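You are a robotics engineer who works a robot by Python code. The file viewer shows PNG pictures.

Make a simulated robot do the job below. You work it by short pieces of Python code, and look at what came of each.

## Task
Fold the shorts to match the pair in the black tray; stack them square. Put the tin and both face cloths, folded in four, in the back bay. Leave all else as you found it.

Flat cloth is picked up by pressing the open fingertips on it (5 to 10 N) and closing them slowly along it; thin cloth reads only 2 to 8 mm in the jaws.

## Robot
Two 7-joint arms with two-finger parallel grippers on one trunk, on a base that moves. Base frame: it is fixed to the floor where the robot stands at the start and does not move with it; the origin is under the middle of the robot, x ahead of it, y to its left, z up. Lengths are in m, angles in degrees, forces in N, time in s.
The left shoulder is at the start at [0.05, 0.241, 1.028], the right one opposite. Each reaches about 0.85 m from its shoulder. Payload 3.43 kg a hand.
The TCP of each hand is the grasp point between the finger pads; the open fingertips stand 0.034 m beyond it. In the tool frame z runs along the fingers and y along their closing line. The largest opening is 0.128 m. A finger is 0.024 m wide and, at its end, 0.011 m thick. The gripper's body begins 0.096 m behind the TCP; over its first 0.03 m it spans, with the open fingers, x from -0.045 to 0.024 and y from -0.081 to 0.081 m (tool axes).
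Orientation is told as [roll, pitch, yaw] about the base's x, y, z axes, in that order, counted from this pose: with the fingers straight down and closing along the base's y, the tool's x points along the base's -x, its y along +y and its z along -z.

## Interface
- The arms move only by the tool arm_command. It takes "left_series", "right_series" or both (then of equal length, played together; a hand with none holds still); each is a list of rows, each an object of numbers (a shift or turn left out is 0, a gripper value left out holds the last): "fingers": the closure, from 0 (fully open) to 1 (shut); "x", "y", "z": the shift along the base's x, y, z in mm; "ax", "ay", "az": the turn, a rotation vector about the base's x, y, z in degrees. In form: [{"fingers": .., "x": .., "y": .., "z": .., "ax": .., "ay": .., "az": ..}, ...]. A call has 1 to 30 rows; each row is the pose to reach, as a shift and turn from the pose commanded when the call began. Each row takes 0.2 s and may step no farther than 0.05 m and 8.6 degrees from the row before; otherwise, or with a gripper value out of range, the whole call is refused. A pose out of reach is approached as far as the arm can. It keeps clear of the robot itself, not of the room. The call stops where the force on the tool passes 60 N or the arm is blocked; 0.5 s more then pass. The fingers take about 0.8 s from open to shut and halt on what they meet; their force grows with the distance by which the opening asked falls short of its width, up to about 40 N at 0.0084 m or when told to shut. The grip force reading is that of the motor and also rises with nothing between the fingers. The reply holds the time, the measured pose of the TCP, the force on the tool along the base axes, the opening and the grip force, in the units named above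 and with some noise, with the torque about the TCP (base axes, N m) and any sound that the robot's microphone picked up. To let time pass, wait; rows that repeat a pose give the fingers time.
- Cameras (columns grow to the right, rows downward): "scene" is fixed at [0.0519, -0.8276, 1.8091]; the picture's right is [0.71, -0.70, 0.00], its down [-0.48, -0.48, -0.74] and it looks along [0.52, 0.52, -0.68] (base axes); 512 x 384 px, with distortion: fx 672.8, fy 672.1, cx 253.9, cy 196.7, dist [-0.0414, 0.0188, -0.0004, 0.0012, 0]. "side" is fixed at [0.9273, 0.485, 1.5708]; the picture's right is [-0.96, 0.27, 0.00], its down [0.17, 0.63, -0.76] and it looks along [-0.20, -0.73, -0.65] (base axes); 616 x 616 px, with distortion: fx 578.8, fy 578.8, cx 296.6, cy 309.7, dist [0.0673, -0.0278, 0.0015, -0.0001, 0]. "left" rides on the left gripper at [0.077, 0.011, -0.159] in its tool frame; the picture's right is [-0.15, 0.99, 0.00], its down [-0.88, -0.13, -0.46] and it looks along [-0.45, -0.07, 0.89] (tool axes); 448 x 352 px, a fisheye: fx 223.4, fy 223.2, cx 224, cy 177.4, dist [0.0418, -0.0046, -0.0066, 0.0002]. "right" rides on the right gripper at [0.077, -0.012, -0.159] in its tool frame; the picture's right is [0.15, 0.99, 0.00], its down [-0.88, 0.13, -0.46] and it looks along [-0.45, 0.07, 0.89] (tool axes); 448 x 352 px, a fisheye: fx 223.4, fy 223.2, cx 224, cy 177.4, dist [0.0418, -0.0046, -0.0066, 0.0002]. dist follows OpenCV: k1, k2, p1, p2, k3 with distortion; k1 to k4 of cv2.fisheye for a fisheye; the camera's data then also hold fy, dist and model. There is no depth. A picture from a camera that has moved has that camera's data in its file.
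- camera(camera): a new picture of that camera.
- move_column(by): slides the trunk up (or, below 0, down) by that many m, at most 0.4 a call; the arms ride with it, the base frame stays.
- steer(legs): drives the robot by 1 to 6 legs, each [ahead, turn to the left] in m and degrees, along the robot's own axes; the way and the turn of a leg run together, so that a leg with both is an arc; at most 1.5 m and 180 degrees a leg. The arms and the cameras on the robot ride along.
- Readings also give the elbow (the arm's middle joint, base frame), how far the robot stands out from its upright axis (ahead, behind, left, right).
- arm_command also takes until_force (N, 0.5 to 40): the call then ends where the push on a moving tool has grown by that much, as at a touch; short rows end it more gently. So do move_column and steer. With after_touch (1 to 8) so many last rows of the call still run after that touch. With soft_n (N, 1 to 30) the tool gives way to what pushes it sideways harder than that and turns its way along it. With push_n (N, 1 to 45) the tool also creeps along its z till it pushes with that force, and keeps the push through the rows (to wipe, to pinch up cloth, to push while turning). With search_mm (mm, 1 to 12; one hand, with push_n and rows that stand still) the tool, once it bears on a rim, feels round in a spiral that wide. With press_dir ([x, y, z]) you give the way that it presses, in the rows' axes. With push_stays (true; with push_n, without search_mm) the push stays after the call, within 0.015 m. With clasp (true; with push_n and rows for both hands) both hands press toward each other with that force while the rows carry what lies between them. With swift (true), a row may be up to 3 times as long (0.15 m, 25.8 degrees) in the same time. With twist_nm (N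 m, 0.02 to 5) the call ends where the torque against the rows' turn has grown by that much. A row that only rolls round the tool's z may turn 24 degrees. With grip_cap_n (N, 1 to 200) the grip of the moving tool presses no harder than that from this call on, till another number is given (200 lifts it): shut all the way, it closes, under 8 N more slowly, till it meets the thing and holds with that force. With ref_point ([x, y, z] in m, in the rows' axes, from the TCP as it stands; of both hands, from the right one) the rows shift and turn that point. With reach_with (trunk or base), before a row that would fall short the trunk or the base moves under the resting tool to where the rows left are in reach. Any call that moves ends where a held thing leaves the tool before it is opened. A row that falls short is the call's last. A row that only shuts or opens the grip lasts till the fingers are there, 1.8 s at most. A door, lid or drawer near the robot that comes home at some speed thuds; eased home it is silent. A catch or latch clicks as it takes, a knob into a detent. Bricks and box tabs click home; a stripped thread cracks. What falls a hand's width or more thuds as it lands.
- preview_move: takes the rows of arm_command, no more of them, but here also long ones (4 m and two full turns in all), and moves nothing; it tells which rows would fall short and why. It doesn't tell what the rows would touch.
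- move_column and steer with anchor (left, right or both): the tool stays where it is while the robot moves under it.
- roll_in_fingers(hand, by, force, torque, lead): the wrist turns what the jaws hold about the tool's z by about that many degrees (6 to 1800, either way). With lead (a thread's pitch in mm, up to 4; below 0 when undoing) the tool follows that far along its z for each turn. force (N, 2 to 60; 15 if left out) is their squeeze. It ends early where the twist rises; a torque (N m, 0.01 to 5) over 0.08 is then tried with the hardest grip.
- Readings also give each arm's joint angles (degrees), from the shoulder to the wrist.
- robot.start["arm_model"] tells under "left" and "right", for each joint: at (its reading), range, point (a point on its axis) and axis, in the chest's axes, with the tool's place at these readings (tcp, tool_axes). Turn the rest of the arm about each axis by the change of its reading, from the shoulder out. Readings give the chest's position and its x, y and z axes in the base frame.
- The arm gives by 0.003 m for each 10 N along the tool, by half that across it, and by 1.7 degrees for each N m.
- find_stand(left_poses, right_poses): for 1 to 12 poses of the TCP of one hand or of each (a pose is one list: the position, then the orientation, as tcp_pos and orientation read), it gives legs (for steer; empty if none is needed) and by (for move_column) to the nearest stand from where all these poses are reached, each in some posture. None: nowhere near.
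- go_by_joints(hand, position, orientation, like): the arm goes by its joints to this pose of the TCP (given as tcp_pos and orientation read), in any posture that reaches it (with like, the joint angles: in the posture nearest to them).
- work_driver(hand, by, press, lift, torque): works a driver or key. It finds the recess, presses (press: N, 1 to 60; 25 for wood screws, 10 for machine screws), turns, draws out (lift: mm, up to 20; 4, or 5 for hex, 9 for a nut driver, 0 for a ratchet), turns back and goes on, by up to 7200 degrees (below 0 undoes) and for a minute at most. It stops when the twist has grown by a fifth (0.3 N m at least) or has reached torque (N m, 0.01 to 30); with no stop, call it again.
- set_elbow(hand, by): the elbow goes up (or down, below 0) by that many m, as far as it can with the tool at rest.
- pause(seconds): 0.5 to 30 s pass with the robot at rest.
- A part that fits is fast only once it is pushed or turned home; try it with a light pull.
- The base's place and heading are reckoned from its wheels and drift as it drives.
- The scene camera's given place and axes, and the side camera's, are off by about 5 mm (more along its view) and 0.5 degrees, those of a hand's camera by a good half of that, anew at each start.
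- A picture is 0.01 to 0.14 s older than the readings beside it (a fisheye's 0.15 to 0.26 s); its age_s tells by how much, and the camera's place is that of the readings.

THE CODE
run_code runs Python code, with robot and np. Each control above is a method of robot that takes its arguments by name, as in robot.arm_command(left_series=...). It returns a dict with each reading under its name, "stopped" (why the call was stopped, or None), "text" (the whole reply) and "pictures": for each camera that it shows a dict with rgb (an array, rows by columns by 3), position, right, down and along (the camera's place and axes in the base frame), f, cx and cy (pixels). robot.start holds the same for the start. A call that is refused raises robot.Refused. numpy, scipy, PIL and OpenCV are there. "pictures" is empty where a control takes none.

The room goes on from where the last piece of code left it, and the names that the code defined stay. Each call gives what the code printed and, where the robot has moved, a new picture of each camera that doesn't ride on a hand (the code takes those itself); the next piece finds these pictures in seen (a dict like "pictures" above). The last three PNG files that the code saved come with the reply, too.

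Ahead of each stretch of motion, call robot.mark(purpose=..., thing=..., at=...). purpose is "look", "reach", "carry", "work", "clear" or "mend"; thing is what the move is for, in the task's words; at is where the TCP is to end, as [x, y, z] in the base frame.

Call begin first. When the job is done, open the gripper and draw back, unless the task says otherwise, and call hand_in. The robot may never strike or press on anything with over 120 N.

Request:
begin()

```text
The code runs in /workdir/runs/start0.
time_s: 0.0
left_tcp_pos: [0.5047, 0.0625, 0.9732]
left_orientation: [0.0, 0.0, 0.1]
left_wrist_force: [0.0, 0.0, 0.0]
left_ft_torque: [0.0, 0.0, 0.0]
left_width: 0.128
left_finger_force: 0.0
left_joint angles: [117.1, 14.2, -99.0, 70.7, -64.6, 96.9, -124.0]
left_elbow: [0.323, 0.298, 1.165]
right_tcp_pos: [0.3025, -0.2166, 1.0321]
right_orientation: [-0.1, 0.2, 0.1]
right_wrist_force: [0.0, 0.0, 0.0]
right_ft_torque: [0.0, 0.0, 0.0]
right_width: 0.128
right_finger_force: 0.0
right_joint angles: [-11.0, 136.3, 46.5, 117.8, -37.2, 89.5, -128.2]
right_elbow: [0.108, -0.445, 1.256]
trunk travel left (down, up): [-0.2, 0.201]
robot x, y, heading: [0.0003, -0.0024, 0.2]
stands out: [0.55, 0.28, 0.36, 0.52]
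chest position: [0.0, -0.0, 1.0285]
chest axes: [[1.0, 0.0, 0.0], [0.0, 1.0, 0.0], [0.0, 0.0, 1.0]]
at 0 s; pictures: scene, side
```

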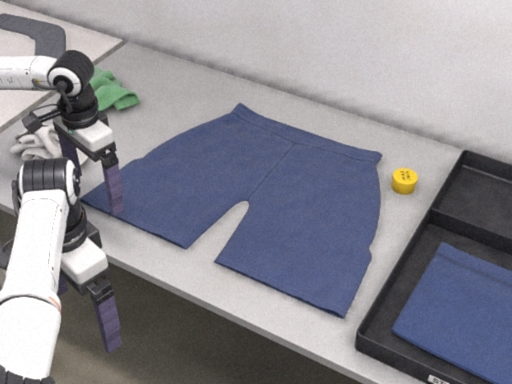

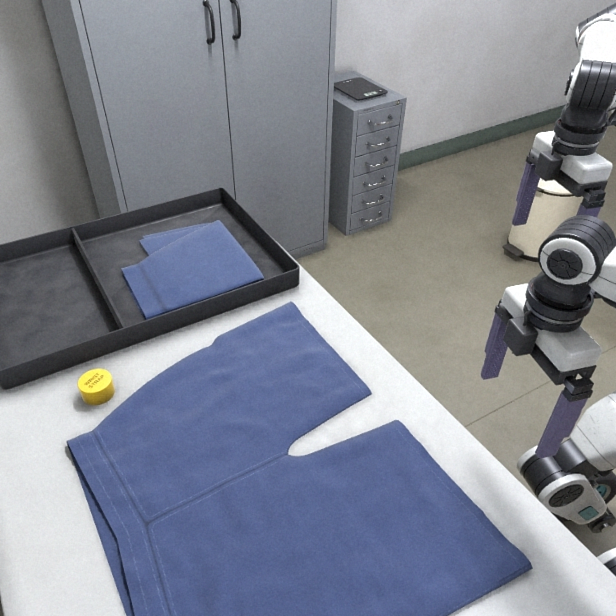

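```python
import numpy as np, cv2, json
from PIL import Image
print(robot.start.keys())
for k,v in robot.start.items():
    if k not in ('pictures','text'):
        print(k, v)
for n,p in robot.start['pictures'].items():
    print(n, {k:(v if k!='rgb' else v.shape) for k,v in p.items()})
def save(p,name,scale=2):
    im=Image.fromarray(p['rgb'] if isinstance(p,dict) else p)
    im=im.resize((int(im.width*scale),int(im.height*scale)),Image.LANCZOS); im.save(name)
rl=robot.camera(camera='left'); rr=robot.camera(camera='right')
L0=rl['pictures']['left']; R0=rr['pictures']['right']
print({k:(v if k!='rgb' else v.shape) for k,v in L0.items()})
print({k:(v if k!='rgb' else v.shape) for k,v in R0.items()})
save(L0,'l0.png'); save(R0,'r0.png'); save(robot.start['pictures']['scene'],'s0.png',2.5)
```

```text
dict_keys(['stopped', 'text', 'time_s', 'left_tcp_pos', 'left_orientation', 'left_wrist_force', 'left_ft_torque', 'left_width', 'left_finger_force', 'left_joint angles', 'left_elbow', 'right_tcp_pos', 'right_orientation', 'right_wrist_force', 'right_ft_torque', 'right_width', 'right_finger_force', 'right_joint angles', 'right_elbow', 'trunk travel left (down, up)', 'robot x, y, heading', 'stands out', 'chest position', 'chest axes', 'pictures', 'arm_model'])
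stopped None
time_s 0.0
left_tcp_pos [0.5047, 0.0625, 0.9732]
left_orientation [0.0, 0.0, 0.1]
left_wrist_force [0.0, 0.0, 0.0]
left_ft_torque [0.0, 0.0, 0.0]
left_width 0.128
left_finger_force 0.0
left_joint angles [117.1, 14.2, -99.0, 70.7, -64.6, 96.9, -124.0]
left_elbow [0.323, 0.298, 1.165]
right_tcp_pos [0.3025, -0.2166, 1.0321]
right_orientation [-0.1, 0.2, 0.1]
right_wrist_force [0.0, 0.0, 0.0]
right_ft_torque [0.0, 0.0, 0.0]
right_width 0.128
right_finger_force 0.0
right_joint angles [-11.0, 136.3, 46.5, 117.8, -37.2, 89.5, -128.2]
right_elbow [0.108, -0.445, 1.256]
trunk travel left (down, up) [-0.2, 0.201]
robot x, y, heading [0.0003, -0.0024, 0.2]
stands out [0.55, 0.28, 0.36, 0.52]
chest position [0.0, -0.0, 1.0285]
chest axes [[1.0, 0.0, 0.0], [0.0, 1.0, 0.0], [0.0, 0.0, 1.0]]
arm_model {'left': {'at': [117.09, 14.2, -98.96, 70.65, -64.62, 96.89, -124.03], 'range': [[-66.0, 170.0], [-23.0, 147.0], [-147.0, 147.0], [2.0, 144.0], [-164.0, 164.0], [-115.0, 115.0], [-172.0, 172.0]], 'point': [[0.05, 0.1767, 0.0], [0.05, 0.2411, 0.0], [0.1303, 0.264, 0.0411], [0.3233, 0.2981, 0.1363], [0.3911, 0.2301, 0.1563], [0.5046, 0.0624, 0.1807], [0.5046, 0.0624, 0.1257]], 'axis': [[0.0, -1.0, 0.0], [-0.4554, 0.0, 0.8903], [-0.8631, -0.2454, -0.4414], [0.4158, 0.1509, -0.8968], [-0.5565, 0.8222, -0.1196], [0.8281, 0.5605, 0.0004], [-0.0001, -0.0004, 1.0]], 'slides': [False, False, False, False, False, False, False], 'tcp': [0.5046, 0.0625, -0.0553], 'tool_axes': [[-1.0, -0.0011, -0.0001], [-0.0011, 1.0, 0.0004], [0.0001, 0.0004, -1.0]]}, 'right': {'at': [-10.98, 136.28, 46.5, 117.81, -37.16, 89.48, -128.22], 'range': [[-66.0, 170.0], [-23.0, 147.0], [-147.0, 147.0], [2.0, 144.0], [-164.0, 164.0], [-115.0, 115.0], [-172.0, 172.0]], 'point': [[0.05, -0.1768, 0.0], [0.05, -0.2412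, 0.0], [0.0628, -0.3054, 0.066], [0.1081, -0.4449, 0.2272], [0.1771, -0.3768, 0.242], [0.3031, -0.2164, 0.2396], [0.303, -0.2165, 0.1846]], 'axis': [[0.0, -1.0, 0.0], [-0.9817, 0.0, 0.1905], [0.1377, -0.6911, 0.7095], [-0.6214, 0.4975, 0.6052], [0.618, 0.7861, -0.0117], [-0.7862, 0.618, 0.0015], [-0.0028, -0.0011, -1.0]], 'slides': [False, False, False, False, False, False, False], 'tcp': [0.3025, -0.2167, 0.0036], 'tool_axes': [[-1.0, -0.0009, 0.0028], [-0.0009, 1.0, -0.0011], [-0.0028, -0.0011, -1.0]]}}
scene {'position': array([ 0.0519, -0.8276,  1.8091]), 'right': array([ 0.711 , -0.7032,  0.    ]), 'down': array([-0.4753, -0.4806, -0.737 ]), 'along': array([ 0.5182,  0.524 , -0.6759]), 'f': 672.8, 'cx': 253.9, 'cy': 196.7, 'fy': 672.1, 'dist': array([-0.0414,  0.0188, -0.0004,  0.0012,  0.    ]), 'model': 'radial', 'age_s': 0.032, 'rgb': (384, 512, 3)}
right {'position': array([ 0.2261, -0.2279,  1.1916]), 'right': array([-1.486e-01,  9.889e-01, -9.000e-04]), 'down': array([0.8818, 0.1329, 0.4525]), 'along': array([ 0.4476,  0.0665, -0.8918]), 'f': 223.4, 'cx': 224.0, 'cy': 177.4, 'fy': 223.2, 'dist': array([ 0.0418, -0.0046, -0.0066,  0.0002]), 'model': 'fisheye', 'age_s': 0.246, 'rgb': (352, 448, 3)}
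left {'position': array([0.4275, 0.074 , 1.1317]), 'right': array([0.1439, 0.9896, 0.    ]), 'down': array([ 0.8811, -0.1282,  0.4551]), 'along': array([ 0.4504, -0.0655, -0.8904]), 'f': 223.4, 'cx': 224.0, 'cy': 177.4, 'fy': 223.2, 'dist': array([ 0.0418, -0.0046, -0.0066,  0.0002]), 'model': 'fisheye', 'age_s': 0.226, 'rgb': (352, 448, 3)}
side {'position': array([0.9273, 0.485 , 1.5708]), 'right': array([-0.964 ,  0.2659,  0.    ]), 'down': array([ 0.1733,  0.6281, -0.7586]), 'along': array([-0.2017, -0.7313, -0.6516]), 'f': 578.8, 'cx': 296.6, 'cy': 309.7, 'fy': 578.8, 'dist': array([ 0.0673, -0.0278,  0.0015, -0.0001,  0.    ]), 'model': 'radial', 'age_s': 0.044, 'rgb': (616, 616, 3)}
{'position': array([0.4275, 0.074 , 1.1317]), 'right': array([0.1439, 0.9896, 0.    ]), 'down': array([ 0.8811, -0.1282,  0.4551]), 'along': array([ 0.4504, -0.0655, -0.8904]), 'f': 223.4, 'cx': 224.0, 'cy': 177.4, 'fy': 223.2, 'dist': array([ 0.0418, -0.0046, -0.0066,  0.0002]), 'model': 'fisheye', 'age_s': 0.226, 'rgb': (352, 448, 3)}
{'position': array([ 0.2261, -0.2279,  1.1916]), 'right': array([-1.486e-01,  9.889e-01, -9.000e-04]), 'down': array([0.8818, 0.1329, 0.4525]), 'along': array([ 0.4476,  0.0665, -0.8918]), 'f': 223.4, 'cx': 224.0, 'cy': 177.4, 'fy': 223.2, 'dist': array([ 0.0418, -0.0046, -0.0066,  0.0002]), 'model': 'fisheye', 'age_s': 0.246, 'rgb': (352, 448, 3)}
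at 0 s; pictures: l0.png, r0.png, s0.png
```

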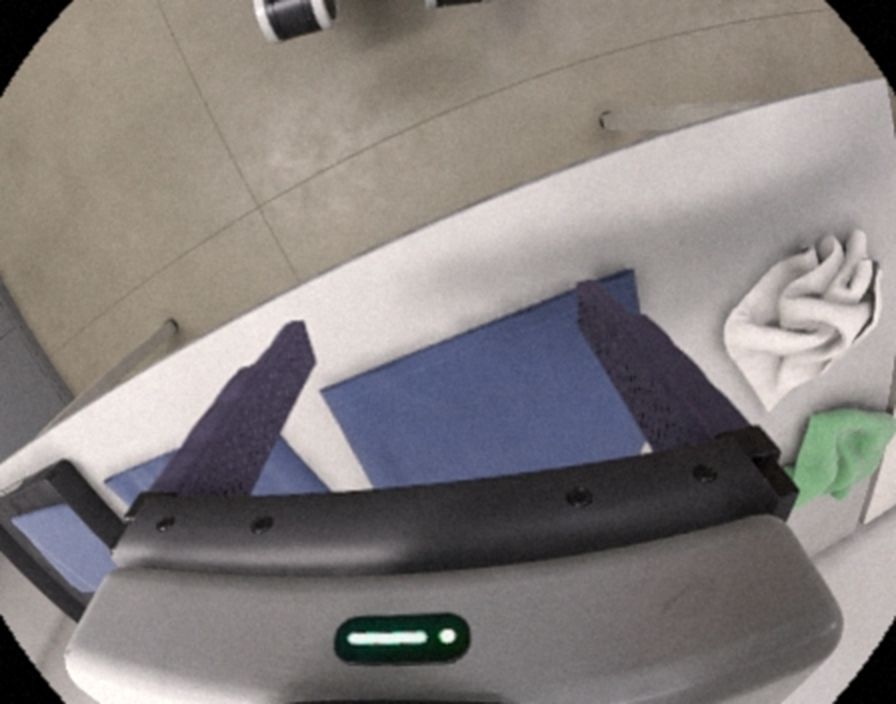

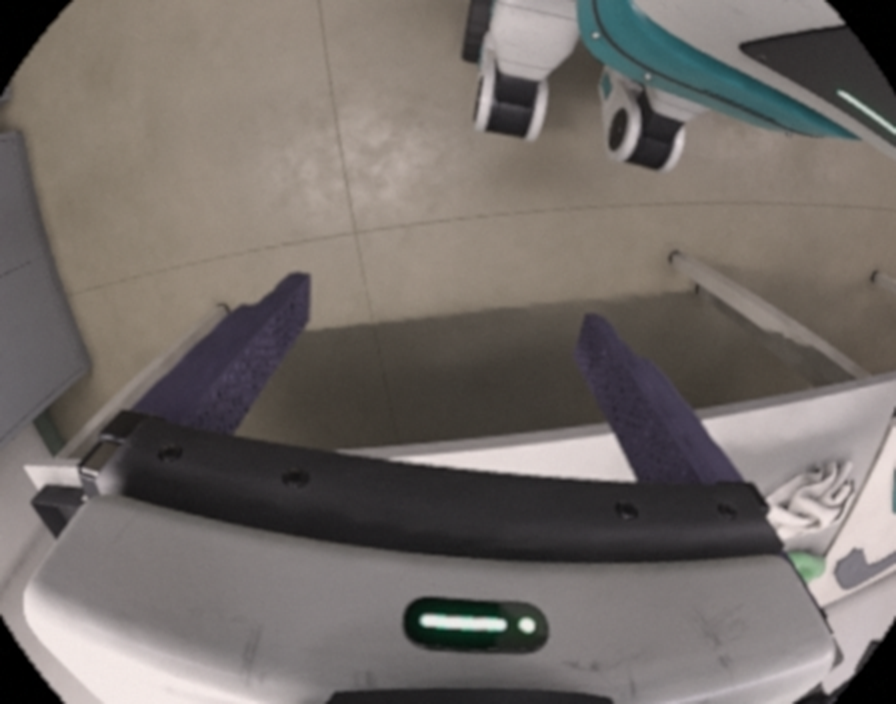

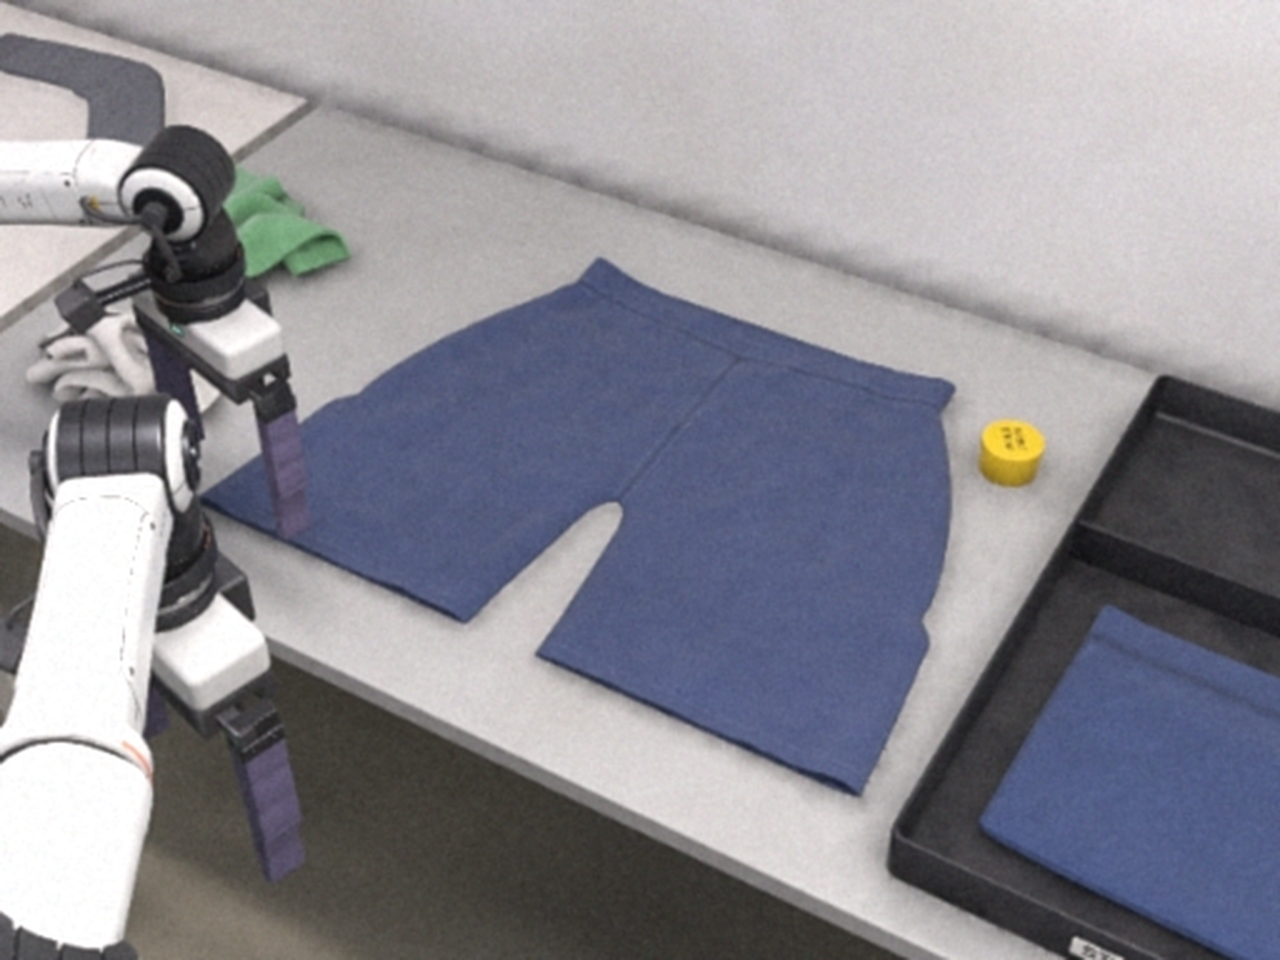

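```python
def K(p): return np.array([[p['f'],0,p['cx']],[0,p.get('fy',p['f']),p['cy']],[0,0,1.]])
def Rm(p): return np.array([p['right'],p['down'],p['along']],float)
def proj(p,X):
    X=np.atleast_2d(np.asarray(X,float)); c=(X-np.asarray(p['position']))@Rm(p).T
    if p['model']=='fisheye':
        r=np.hypot(c[:,0],c[:,1]); th=np.arctan2(r,c[:,2]); k=p['dist']
        td=th*(1+k[0]*th**2+k[1]*th**4+k[2]*th**6+k[3]*th**8); s=td/np.maximum(r,1e-9)
        return np.stack([p['f']*c[:,0]*s+p['cx'],p['fy']*c[:,1]*s+p['cy']],1)
    x=c[:,0]/c[:,2]; y=c[:,1]/c[:,2]; k1,k2,p1,p2,k3=p['dist']; r2=x*x+y*y
    d=1+k1*r2+k2*r2**2+k3*r2**3
    xd=x*d+2*p1*x*y+p2*(r2+2*x*x); yd=y*d+p1*(r2+2*y*y)+2*p2*x*y
    return np.stack([p['f']*xd+p['cx'],p['fy']*yd+p['cy']],1)
def ray(p,uv):
    uv=np.asarray(uv,float)
    if p['model']=='fisheye':
        x=(uv[0]-p['cx'])/p['f']; y=(uv[1]-p['cy'])/p['fy']; td=np.hypot(x,y); th=td; k=p['dist']
        for _ in range(30): th=td/(1+k[0]*th**2+k[1]*th**4+k[2]*th**6+k[3]*th**8)
        c=np.array([x/max(td,1e-9)*np.sin(th),y/max(td,1e-9)*np.sin(th),np.cos(th)])
    else:
        n=cv2.undistortPoints(uv.reshape(1,1,2),K(p),np.asarray(p['dist'],float))[0,0]; c=np.array([n[0],n[1],1.])
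    d=np.linalg.inv(Rm(p))@c; return d/np.linalg.norm(d)
def onz(p,uv,z):
    d=ray(p,uv); o=np.asarray(p['position']); return o+d*(z-o[2])/d[2]
def tri(*obs):
    A=np.zeros((3,3)); b=np.zeros(3)
    for p,uv in obs:
        d=ray(p,uv); M=np.eye(3)-np.outer(d,d); A+=M; b+=M@np.asarray(p['position'])
    X=np.linalg.solve(A,b)
    return X,[round(float(np.linalg.norm(np.cross(X-np.asarray(p['position']),ray(p,uv)))),4) for p,uv in obs]
def crop(p,box,scale,name=None,grid=20,gamma=1.0):
    rgb=p['rgb'] if isinstance(p,dict) else p
    x0,y0,x1,y1=box
    im=cv2.resize(rgb[y0:y1,x0:x1],None,fx=scale,fy=scale,interpolation=cv2.INTER_CUBIC)
    if gamma!=1: im=(255*(im/255.)**gamma).astype(np.uint8)
    im=np.ascontiguousarray(im)
    if grid:
        for x in range((x0//grid+1)*grid,x1,grid):
            X=int((x-x0+.5)*scale); cv2.line(im,(X,0),(X,8),(255,0,0),1); cv2.putText(im,str(x),(X-10,20),0,.4,(255,0,0),1)
        for y in range((y0//grid+1)*grid,y1,grid):
            Y=int((y-y0+.5)*scale); cv2.line(im,(0,Y),(8,Y),(255,0,0),1); cv2.putText(im,str(y),(10,Y+4),0,.4,(255,0,0),1)
    if name: Image.fromarray(im).save(name)
    return im
S0=robot.start['pictures']['scene']; D0=robot.start['pictures']['side']
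crop(D0,(100,190,310,340),6,'a.png',gamma=.8)
crop(D0,(0,280,560,616),2.4,'b.png')
crop(S0,(330,130,512,384),4.5,'c.png',gamma=.8)
```

```text
at 0 s; pictures: a.png, b.png, c.png
```

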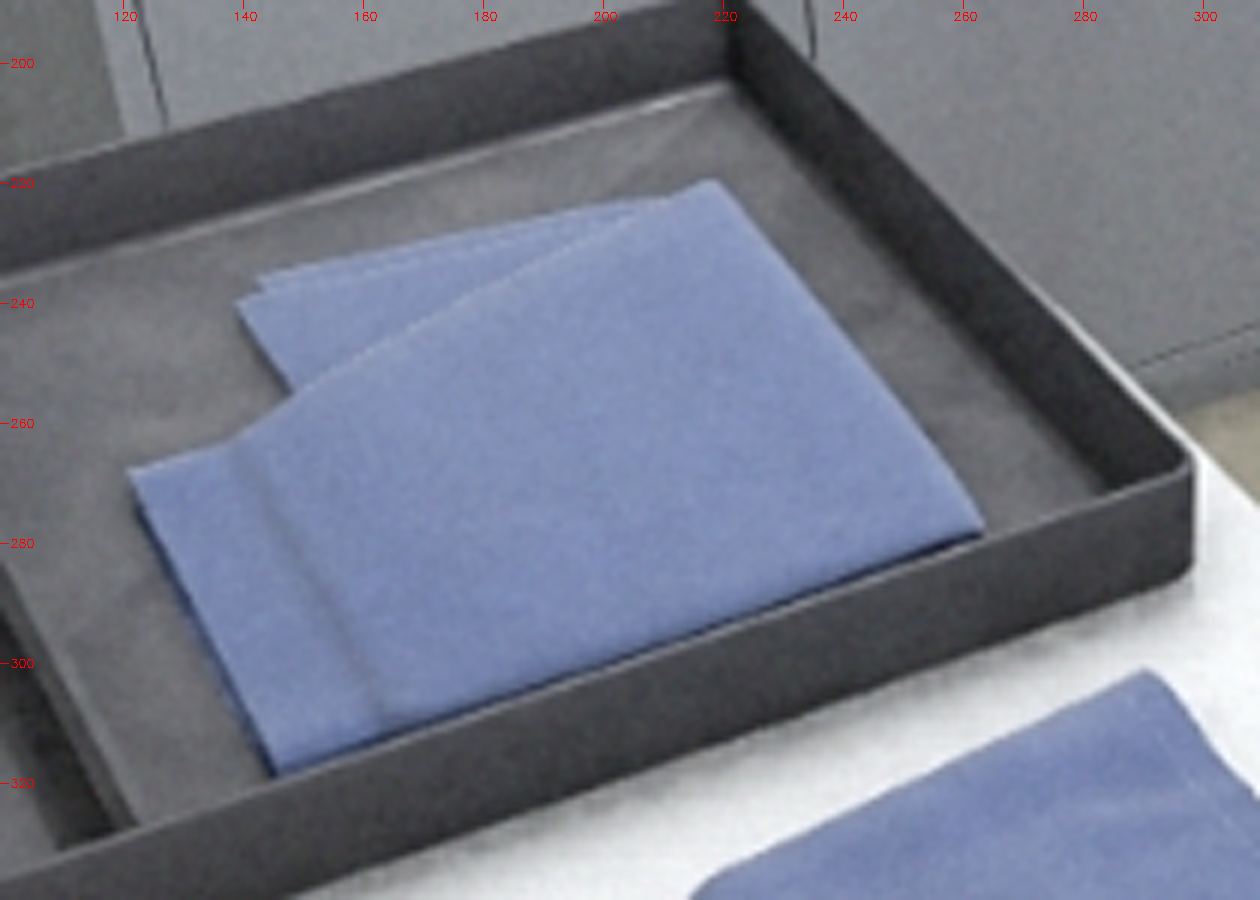

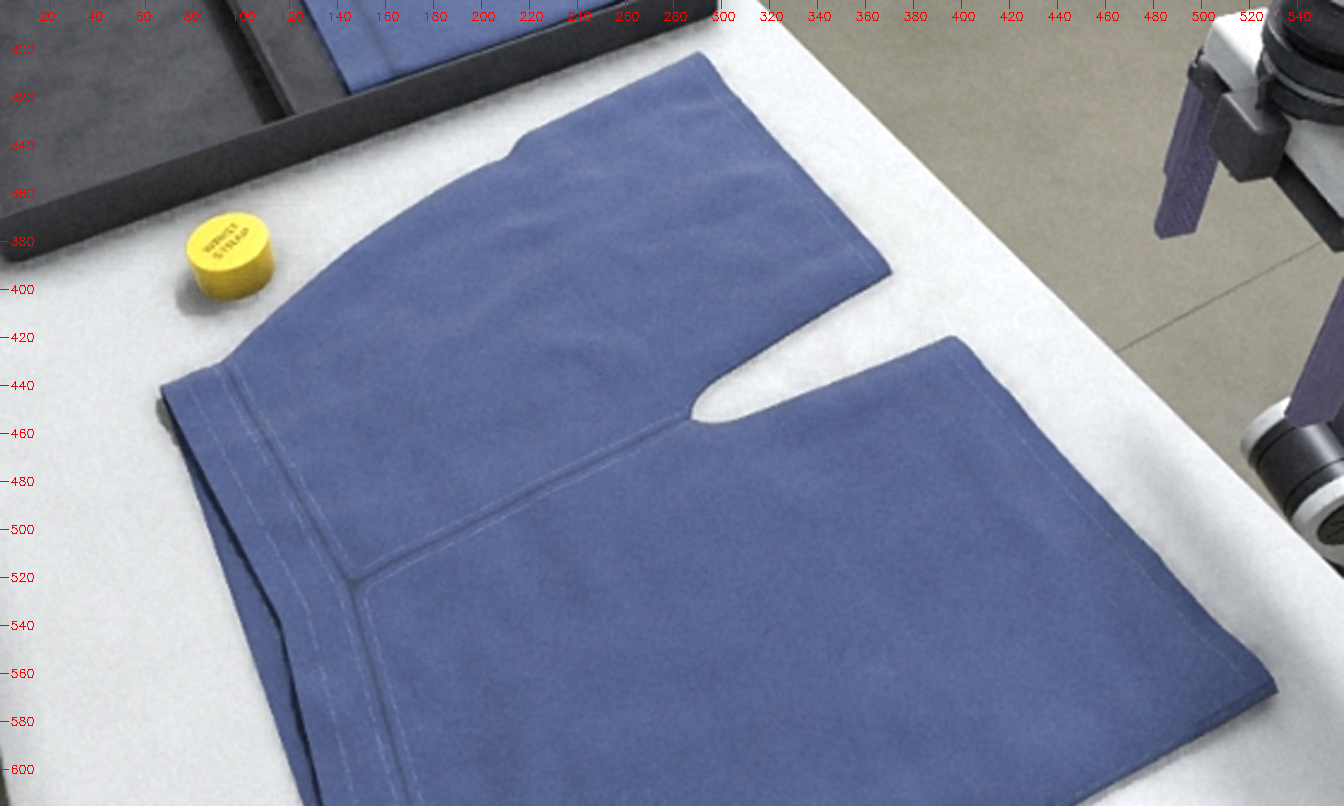

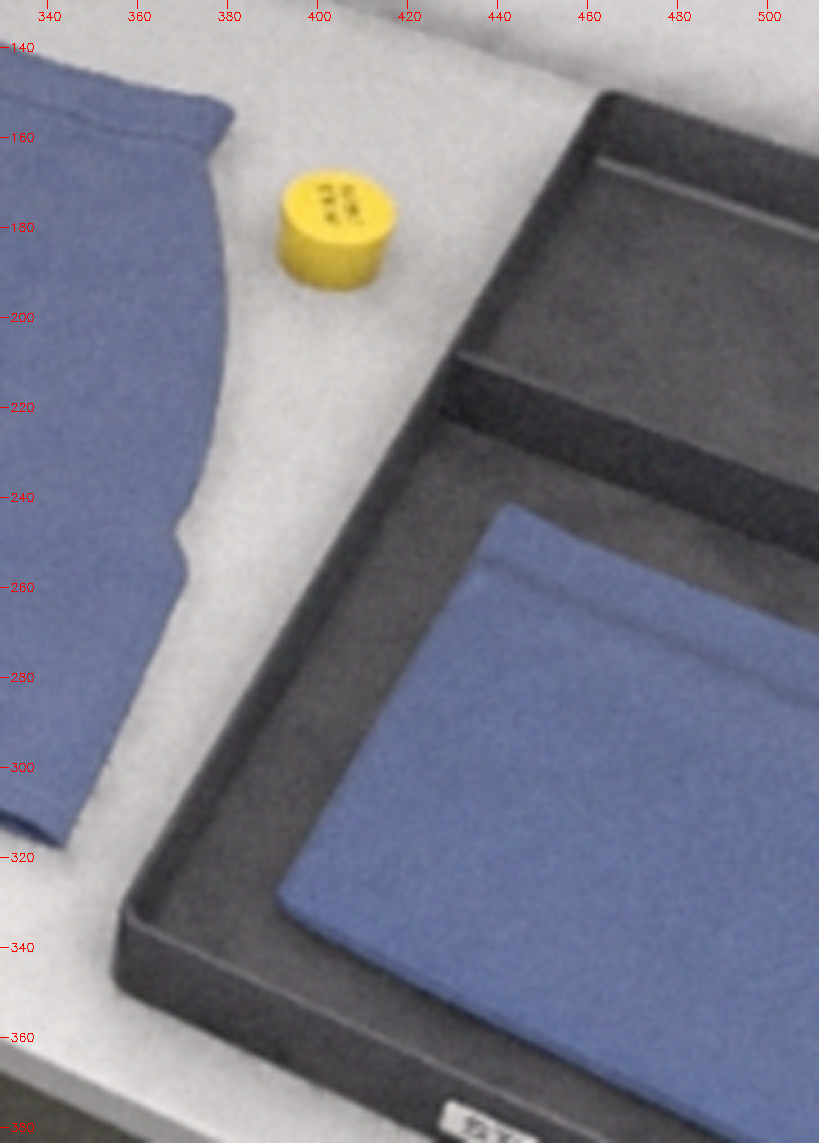

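```python
pts={'crotch':((247.5,200.5),(287.5,454)),'Rleg_in':((215,261.5),(371,393)),'Lleg_in':((186.5,249),(398,419.5)),'Rleg_out':((343.5,318),(291,302)),
'waistR':((381.5,155),(66.5,441)),'Lleg_out':((80,199),(531.5,568)),'bandmid':((295.5,143.5),(146,523)),'tin_top':((404.5,175.5),(95,381)),
'tray_near_top':((358,334),(298,267)),'model_w':((443,241.5),(145.5,318.5)),'model_f':((391.5,329),(263.5,278)),'div':((430,208),(122,327)),'tray_far_top':((464,150),(0,372))}
for k,(a,b) in pts.items():
    X,e=tri((S0,a),(D0,b)); print(k,X.round(4),e)
X,e=tri((S0,(80,199)),(D0,(531.5,568)),(L0,(316.5,135))); print(X,e)
X,e=tri((S0,(186.5,249)),(D0,(398,419.5)),(L0,(160,195))); print(X,e)
```

```text
crotch [ 0.7994 -0.0465  0.8047] [0.004, 0.004]
Rleg_in [ 0.6279 -0.129   0.805 ] [0.0041, 0.0041]
Lleg_in [ 0.6076 -0.063   0.8064] [0.0056, 0.0056]
Rleg_out [ 0.6992 -0.4013  0.8082] [0.0046, 0.0046]
waistR [ 1.1294 -0.1614  0.8106] [0.0032, 0.0032]
Lleg_out [0.5375 0.2115 0.8117] [0.0039, 0.0039]
bandmid [1.0196 0.013  0.8086] [0.0034, 0.0034]
tin_top [ 1.0812 -0.2575  0.8344] [0.0038, 0.0038]
tray_near_top [ 0.6662 -0.4591  0.8488] [0.0025, 0.0025]
model_w [ 0.9895 -0.4234  0.8132] [0.0044, 0.0044]
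model_f [ 0.7368 -0.4825  0.8174] [0.0032, 0.0032]
div [ 1.026  -0.3646  0.8476] [0.0007, 0.0007]
tray_far_top [ 1.2317 -0.3095  0.8495] [0.0063, 0.0063]
[0.53712367 0.20865031 0.8104805 ] [0.0033, 0.0058, 0.0046]
[ 0.60796951 -0.06371457  0.80759395] [0.0048, 0.0064, 0.0018]
at 0 s; pictures: none, as the robot has not moved
```

```python
def ortho(p,z,xr,yr,res=0.001,name=None,grid=0.05,gamma=1.0,pts=None):
    xs=np.arange(xr[1],xr[0],-res); ys=np.arange(yr[1],yr[0],-res)
    X,Y=np.meshgrid(xs,ys,indexing='ij')
    P=np.stack([X.ravel(),Y.ravel(),np.full(X.size,z)],1)
    uv=proj(p,P).astype(np.float32)
    c=(P-np.asarray(p['position']))@Rm(p).T
    if p['model']!='fisheye': uv[(c[:,2]<0.05)|(np.hypot(c[:,0],c[:,1])>1.0*c[:,2])]=-10
    im=cv2.remap(p['rgb'],uv[:,0].reshape(X.shape),uv[:,1].reshape(X.shape),cv2.INTER_CUBIC)
    if gamma!=1: im=(255*(im/255.)**gamma).astype(np.uint8)
    im=np.ascontiguousarray(im)
    if grid:
        ov=im.copy()
        for x in np.arange(np.ceil(xr[0]/grid)*grid,xr[1],grid):
            r=int(round((xr[1]-x)/res)); cv2.line(ov,(0,r),(im.shape[1],r),(255,60,60),1)
        for y in np.arange(np.ceil(yr[0]/grid)*grid,yr[1],grid):
            c_=int(round((yr[1]-y)/res)); cv2.line(ov,(c_,0),(c_,im.shape[0]),(255,60,60),1)
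        im=cv2.addWeighted(ov,.3,im,.7,0)
        for x in np.arange(np.ceil(xr[0]/grid)*grid,xr[1],grid):
            r=int(round((xr[1]-x)/res)); cv2.putText(im,'%.2f'%x,(2,r-2),0,.4,(255,0,0),1)
        for y in np.arange(np.ceil(yr[0]/grid)*grid,yr[1],grid):
            c_=int(round((yr[1]-y)/res)); cv2.putText(im,'%.2f'%y,(c_-18,12),0,.38,(255,0,0),1)
    if pts is not None:
        for q in pts: cv2.circle(im,(int(round((yr[1]-q[1])/res)),int(round((xr[1]-q[0])/res))),3,(255,255,0),-1)
    if name: Image.fromarray(im).save(name)
    return im
ortho(S0,0.805,(0.35,1.35),(-0.9,0.75),0.00115,'a.png',gamma=.85)
ortho(D0,0.805,(0.35,1.45),(-1.0,0.4),0.0011,'b.png',gamma=.85)
ortho(L0,0.805,(0.25,1.05),(-0.2,0.8),0.001,'c.png')
```

```text
at 0 s; pictures: a.png, b.png, c.png
```

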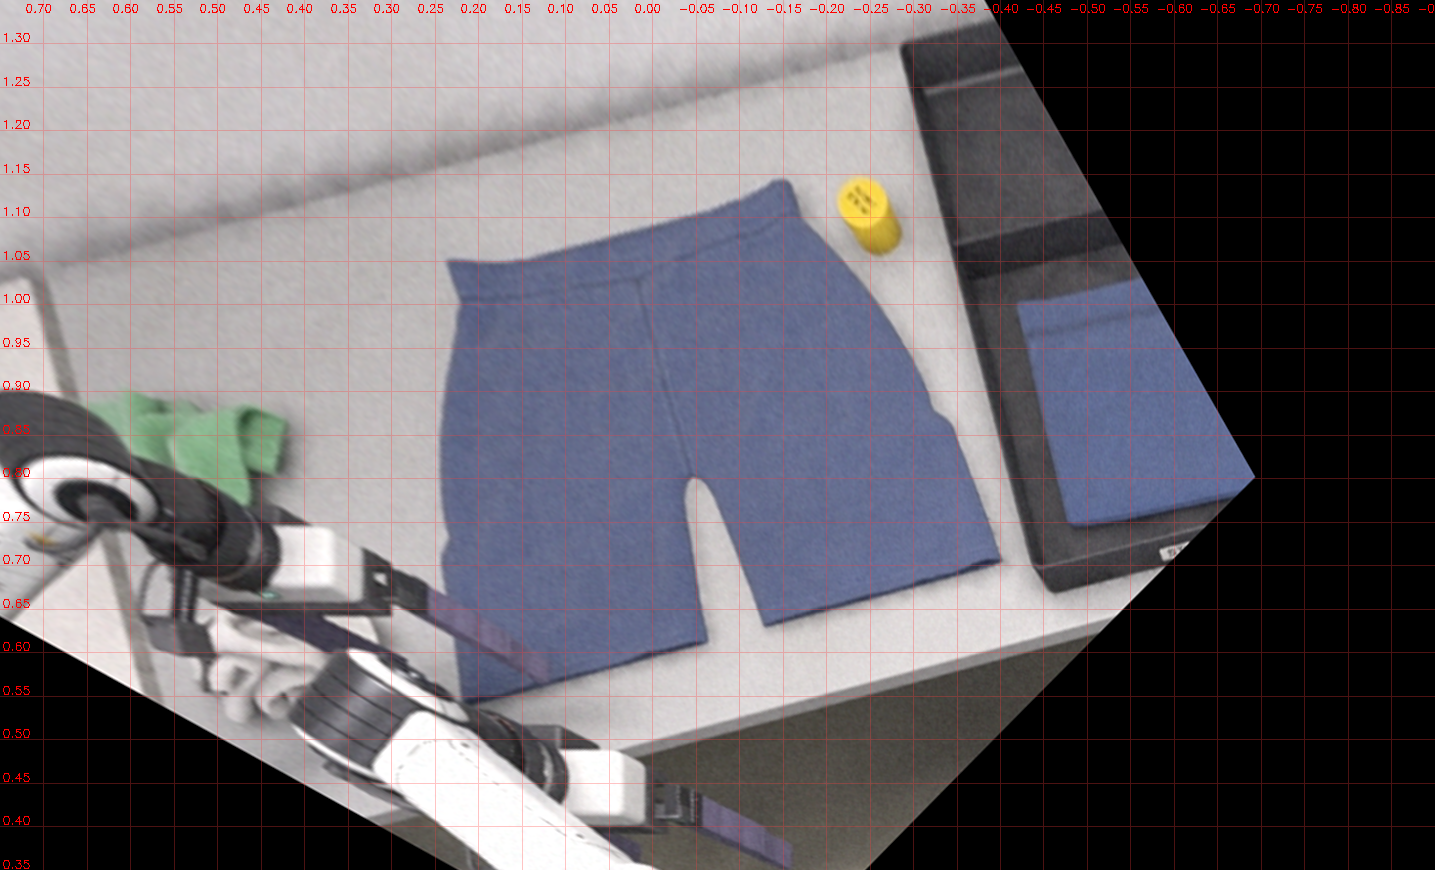

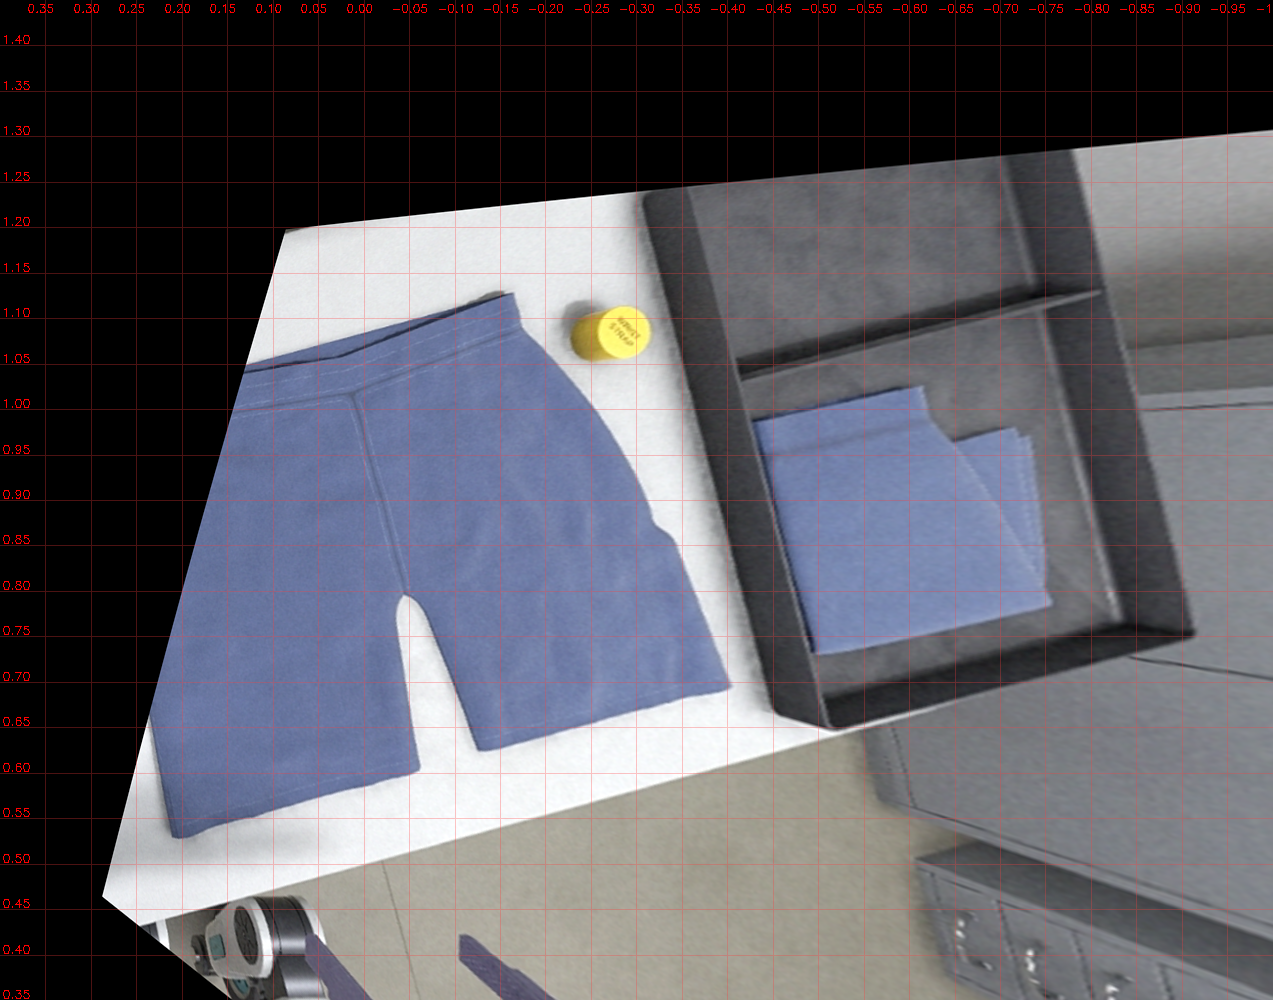

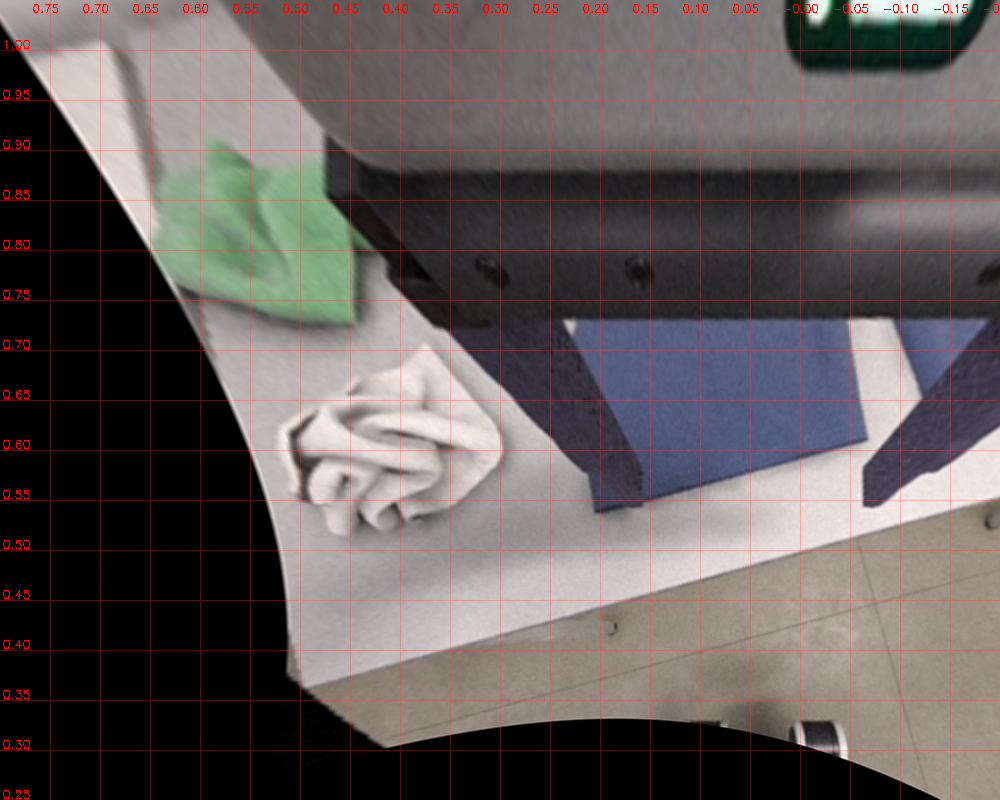

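```python
TH=np.radians(14.7)
U=np.array([np.cos(TH),np.sin(TH),0]); V=np.array([-np.sin(TH),np.cos(TH),0]); Z=np.array([0,0,1.])
def T2B(u,v,z): return u*U+v*V+z*Z
def B2T(X): X=np.asarray(X,float); return np.array([X@U,X@V,X[2]])
def orthoT(p,z,ur,vr,res=0.001,name=None,grid=0.05,gamma=1.0,pts=None):
    q=dict(p); 
    for k in ('position','right','down','along'): q[k]=B2T(p[k])
    return ortho(q,z,ur,vr,res,name,grid,gamma,pts)
orthoT(S0,0.808,(0.42,1.22),(-1.0,0.5),0.001,'a.png',gamma=.85)
orthoT(D0,0.810,(0.42,1.22),(-1.15,0.15),0.001,'b.png',gamma=.85)
crop(R0,(200,0,448,130),5,'c.png')
for uv,z in (((255,68),0.08),((326,83),0.08),((336,129),0.0),((112,153),0.0),((437,138),0)):
    X=onz(R0,uv,z); print(uv,X.round(3),B2T(X).round(3))
print(tri((R0,(326,70)),(D0,(548,470))))
print(tri((R0,(256,58)),(L0,(147,8))))
```

```text
(255, 68) [ 0.184 -0.086  0.08 ] [ 0.156 -0.13   0.08 ]
(326, 83) [0.175 0.287 0.08 ] [0.242 0.233 0.08 ]
(336, 129) [0.412 0.462 0.   ] [0.516 0.342 0.   ]
(112, 153) [ 0.761 -0.842  0.   ] [ 0.522 -1.008  0.   ]
(437, 138) [0.256 1.396 0.   ] [0.602 1.285 0.   ]
(array([ 0.21924312, -0.00075649,  0.59832137]), [0.0642, 0.0642])
(array([ 0.16544781, -0.13172857,  0.39286418]), [0.0057, 0.0057])
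at 0 s; pictures: a.png, b.png, c.png
```

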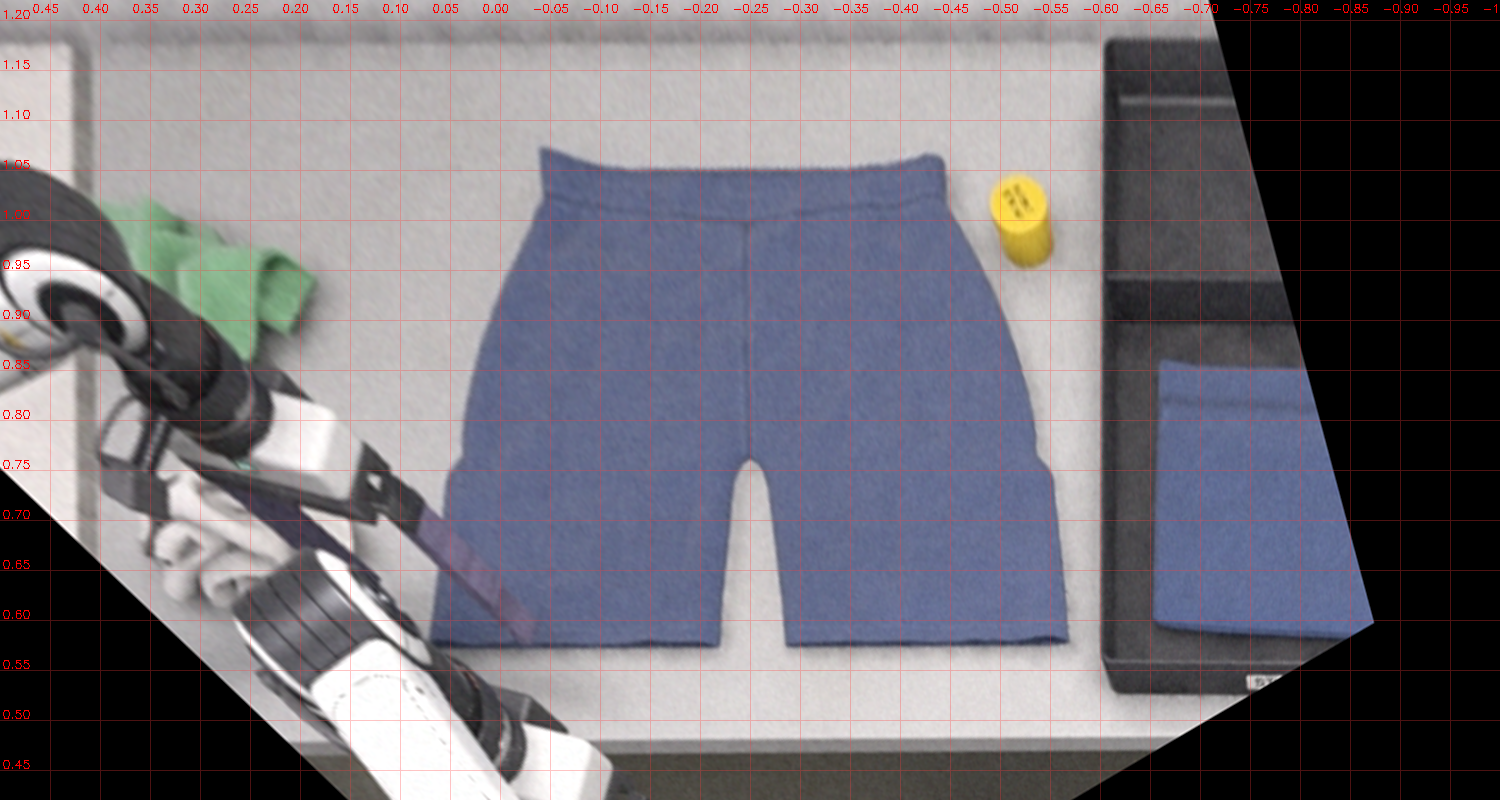

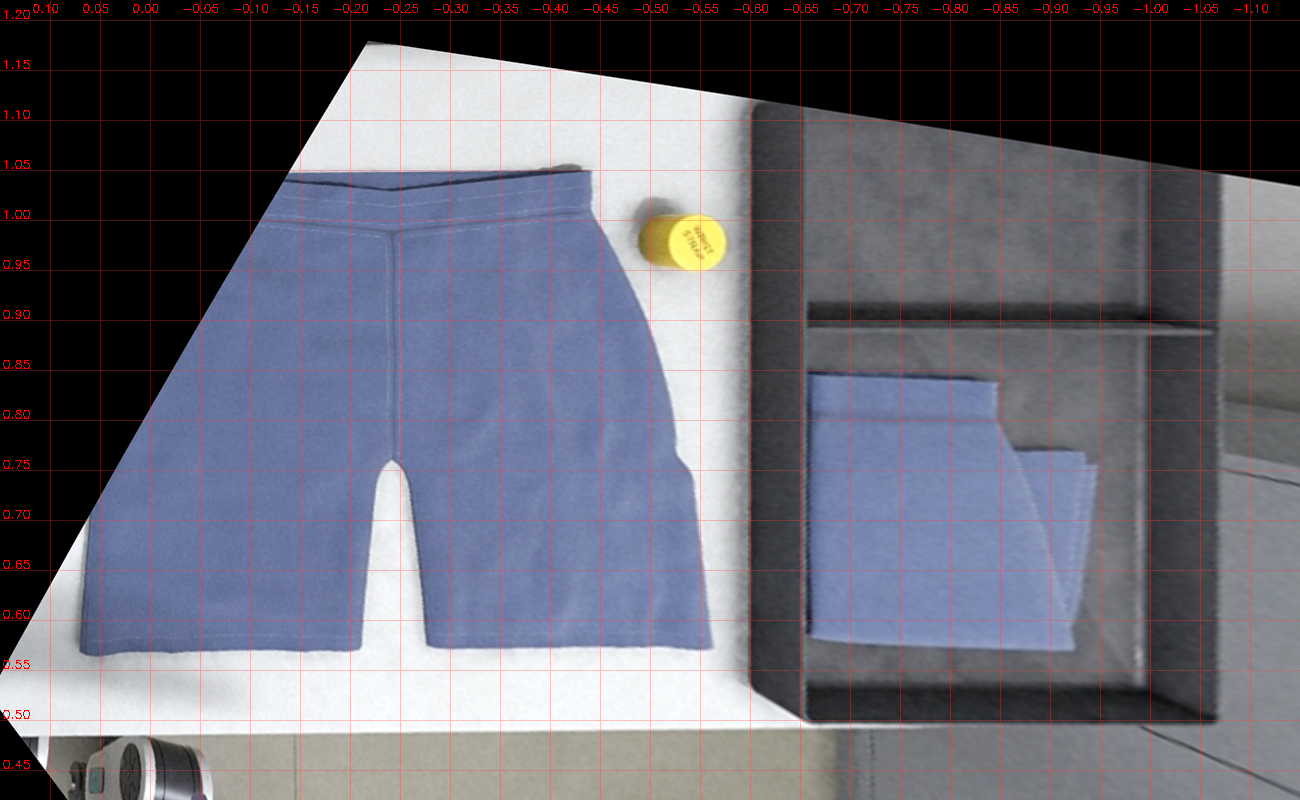

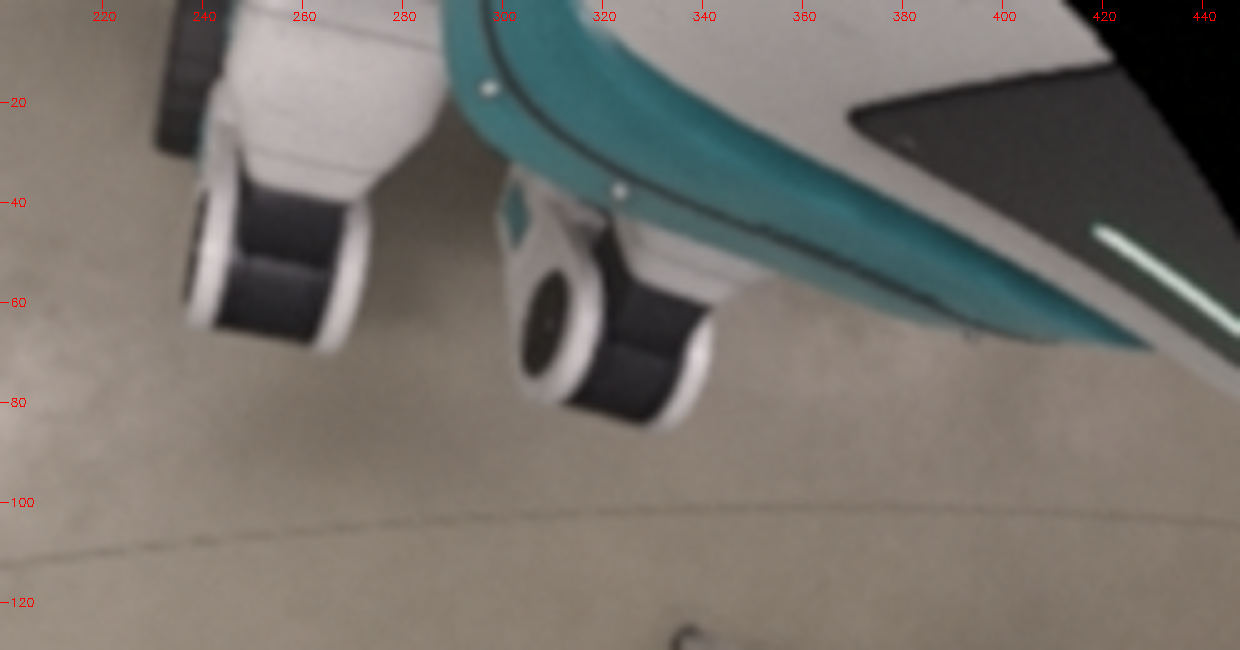

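```python
from scipy.spatial.transform import Rotation as Rot, Slerp
from scipy.optimize import least_squares
AM=robot.start['arm_model']
R_0=np.diag([-1.,1,-1])
def rpy2R(o): return Rot.from_euler('xyz',o,degrees=True).as_matrix()@R_0
def R2rpy(R): return Rot.from_matrix(R@R_0.T).as_euler('xyz',degrees=True)
def rod(a,t):
    Kx=np.array([[0,-a[2],a[1]],[a[2],0,-a[0]],[-a[1],a[0],0]]); return np.eye(3)+np.sin(t)*Kx+(1-np.cos(t))*Kx@Kx
MOD={h:dict(at=np.array(AM[h]['at']),P=np.array(AM[h]['point']),A=np.array([np.array(a)/np.linalg.norm(a) for a in AM[h]['axis']]),tcp=np.array(AM[h]['tcp']),R=Rot.from_matrix(np.array(AM[h]['tool_axes']).T).as_matrix(),rng=np.array(AM[h]['range'])) for h in ('left','right')}
def fk(h,q):
    m=MOD[h]; R=np.eye(3); t=np.zeros(3); P=[]; A=[]
    for i in range(7):
        P.append(R@m['P'][i]+t); A.append(R@m['A'][i])
        Ri=rod(m['A'][i],np.radians(q[i]-m['at'][i])); t=R@(m['P'][i]-Ri@m['P'][i])+t; R=R@Ri
    return R@m['tcp']+t,R@m['R'],np.array(P),np.array(A)
def ik(h,p,R,q0,it=60):
    m=MOD[h]; q=np.array(q0,float); lo=m['rng'][:,0]+2; hi=m['rng'][:,1]-2
    for _ in range(it):
        pp,RR,P,A=fk(h,q); e=np.r_[p-pp,0.25*Rot.from_matrix(R@RR.T).as_rotvec()]
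        if np.linalg.norm(e)<3e-4: break
        J=np.vstack([np.cross(A,pp-P).T,0.25*A.T])
        for k in range(2):
            dq=np.degrees(J.T@np.linalg.solve(J@J.T+4e-4*np.eye(6),e))
            bad=((q<=lo)&(dq<0))|((q>=hi)&(dq>0))
            if not bad.any(): break
            J[:,bad]=0
        dq*=min(1,15/max(1e-9,np.abs(dq).max())); q=np.clip(q+dq,lo,hi)
    return q,np.linalg.norm(e)
for uv in ((290,20),(330,47),(380,63),(405,68),(430,69),(447,78)):
    d=ray(R0,uv); o=R0['position']
    print(uv,[ (o+d*(y-o[1])/d[1]).round(3) for y in (-0.1,0,0.1)])
print(robot.find_stand(left_poses=[list(T2B(1.0,-0.07,0.84))+[0,-20,14.7],list(T2B(1.0,-0.43,0.85))+[0,-30,14.7]],right_poses=[list(T2B(.63,0.02,0.84))+[0,-20,60],list(T2B(.63,-0.52,0.85))+[0,0,14.7]]))
```

```text
(290, 20) [array([ 0.076, -0.1  ,  0.66 ]), array([-0.042,  0.   ,  0.244]), array([-0.16 ,  0.1  , -0.172])]
(330, 47) [array([ 0.165, -0.1  ,  0.904]), array([0.116, 0.   , 0.68 ]), array([0.068, 0.1  , 0.455])]
(380, 63) [array([ 0.186, -0.1  ,  1.017]), array([0.154, 0.   , 0.881]), array([0.123, 0.1  , 0.745])]
(405, 68) [array([ 0.188, -0.1  ,  1.051]), array([0.159, 0.   , 0.94 ]), array([0.13, 0.1 , 0.83])]
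(430, 69) [array([ 0.187, -0.1  ,  1.076]), array([0.156, 0.   , 0.986]), array([0.126, 0.1  , 0.896])]
(447, 78) [array([ 0.191, -0.1  ,  1.093]), array([0.163, 0.   , 1.015]), array([0.136, 0.1  , 0.938])]
{'stopped': None, 'text': 'legs: None\nby: None', 'legs': None, 'by': None, 'pictures': {}}
at 0 s; pictures: scene, side
```

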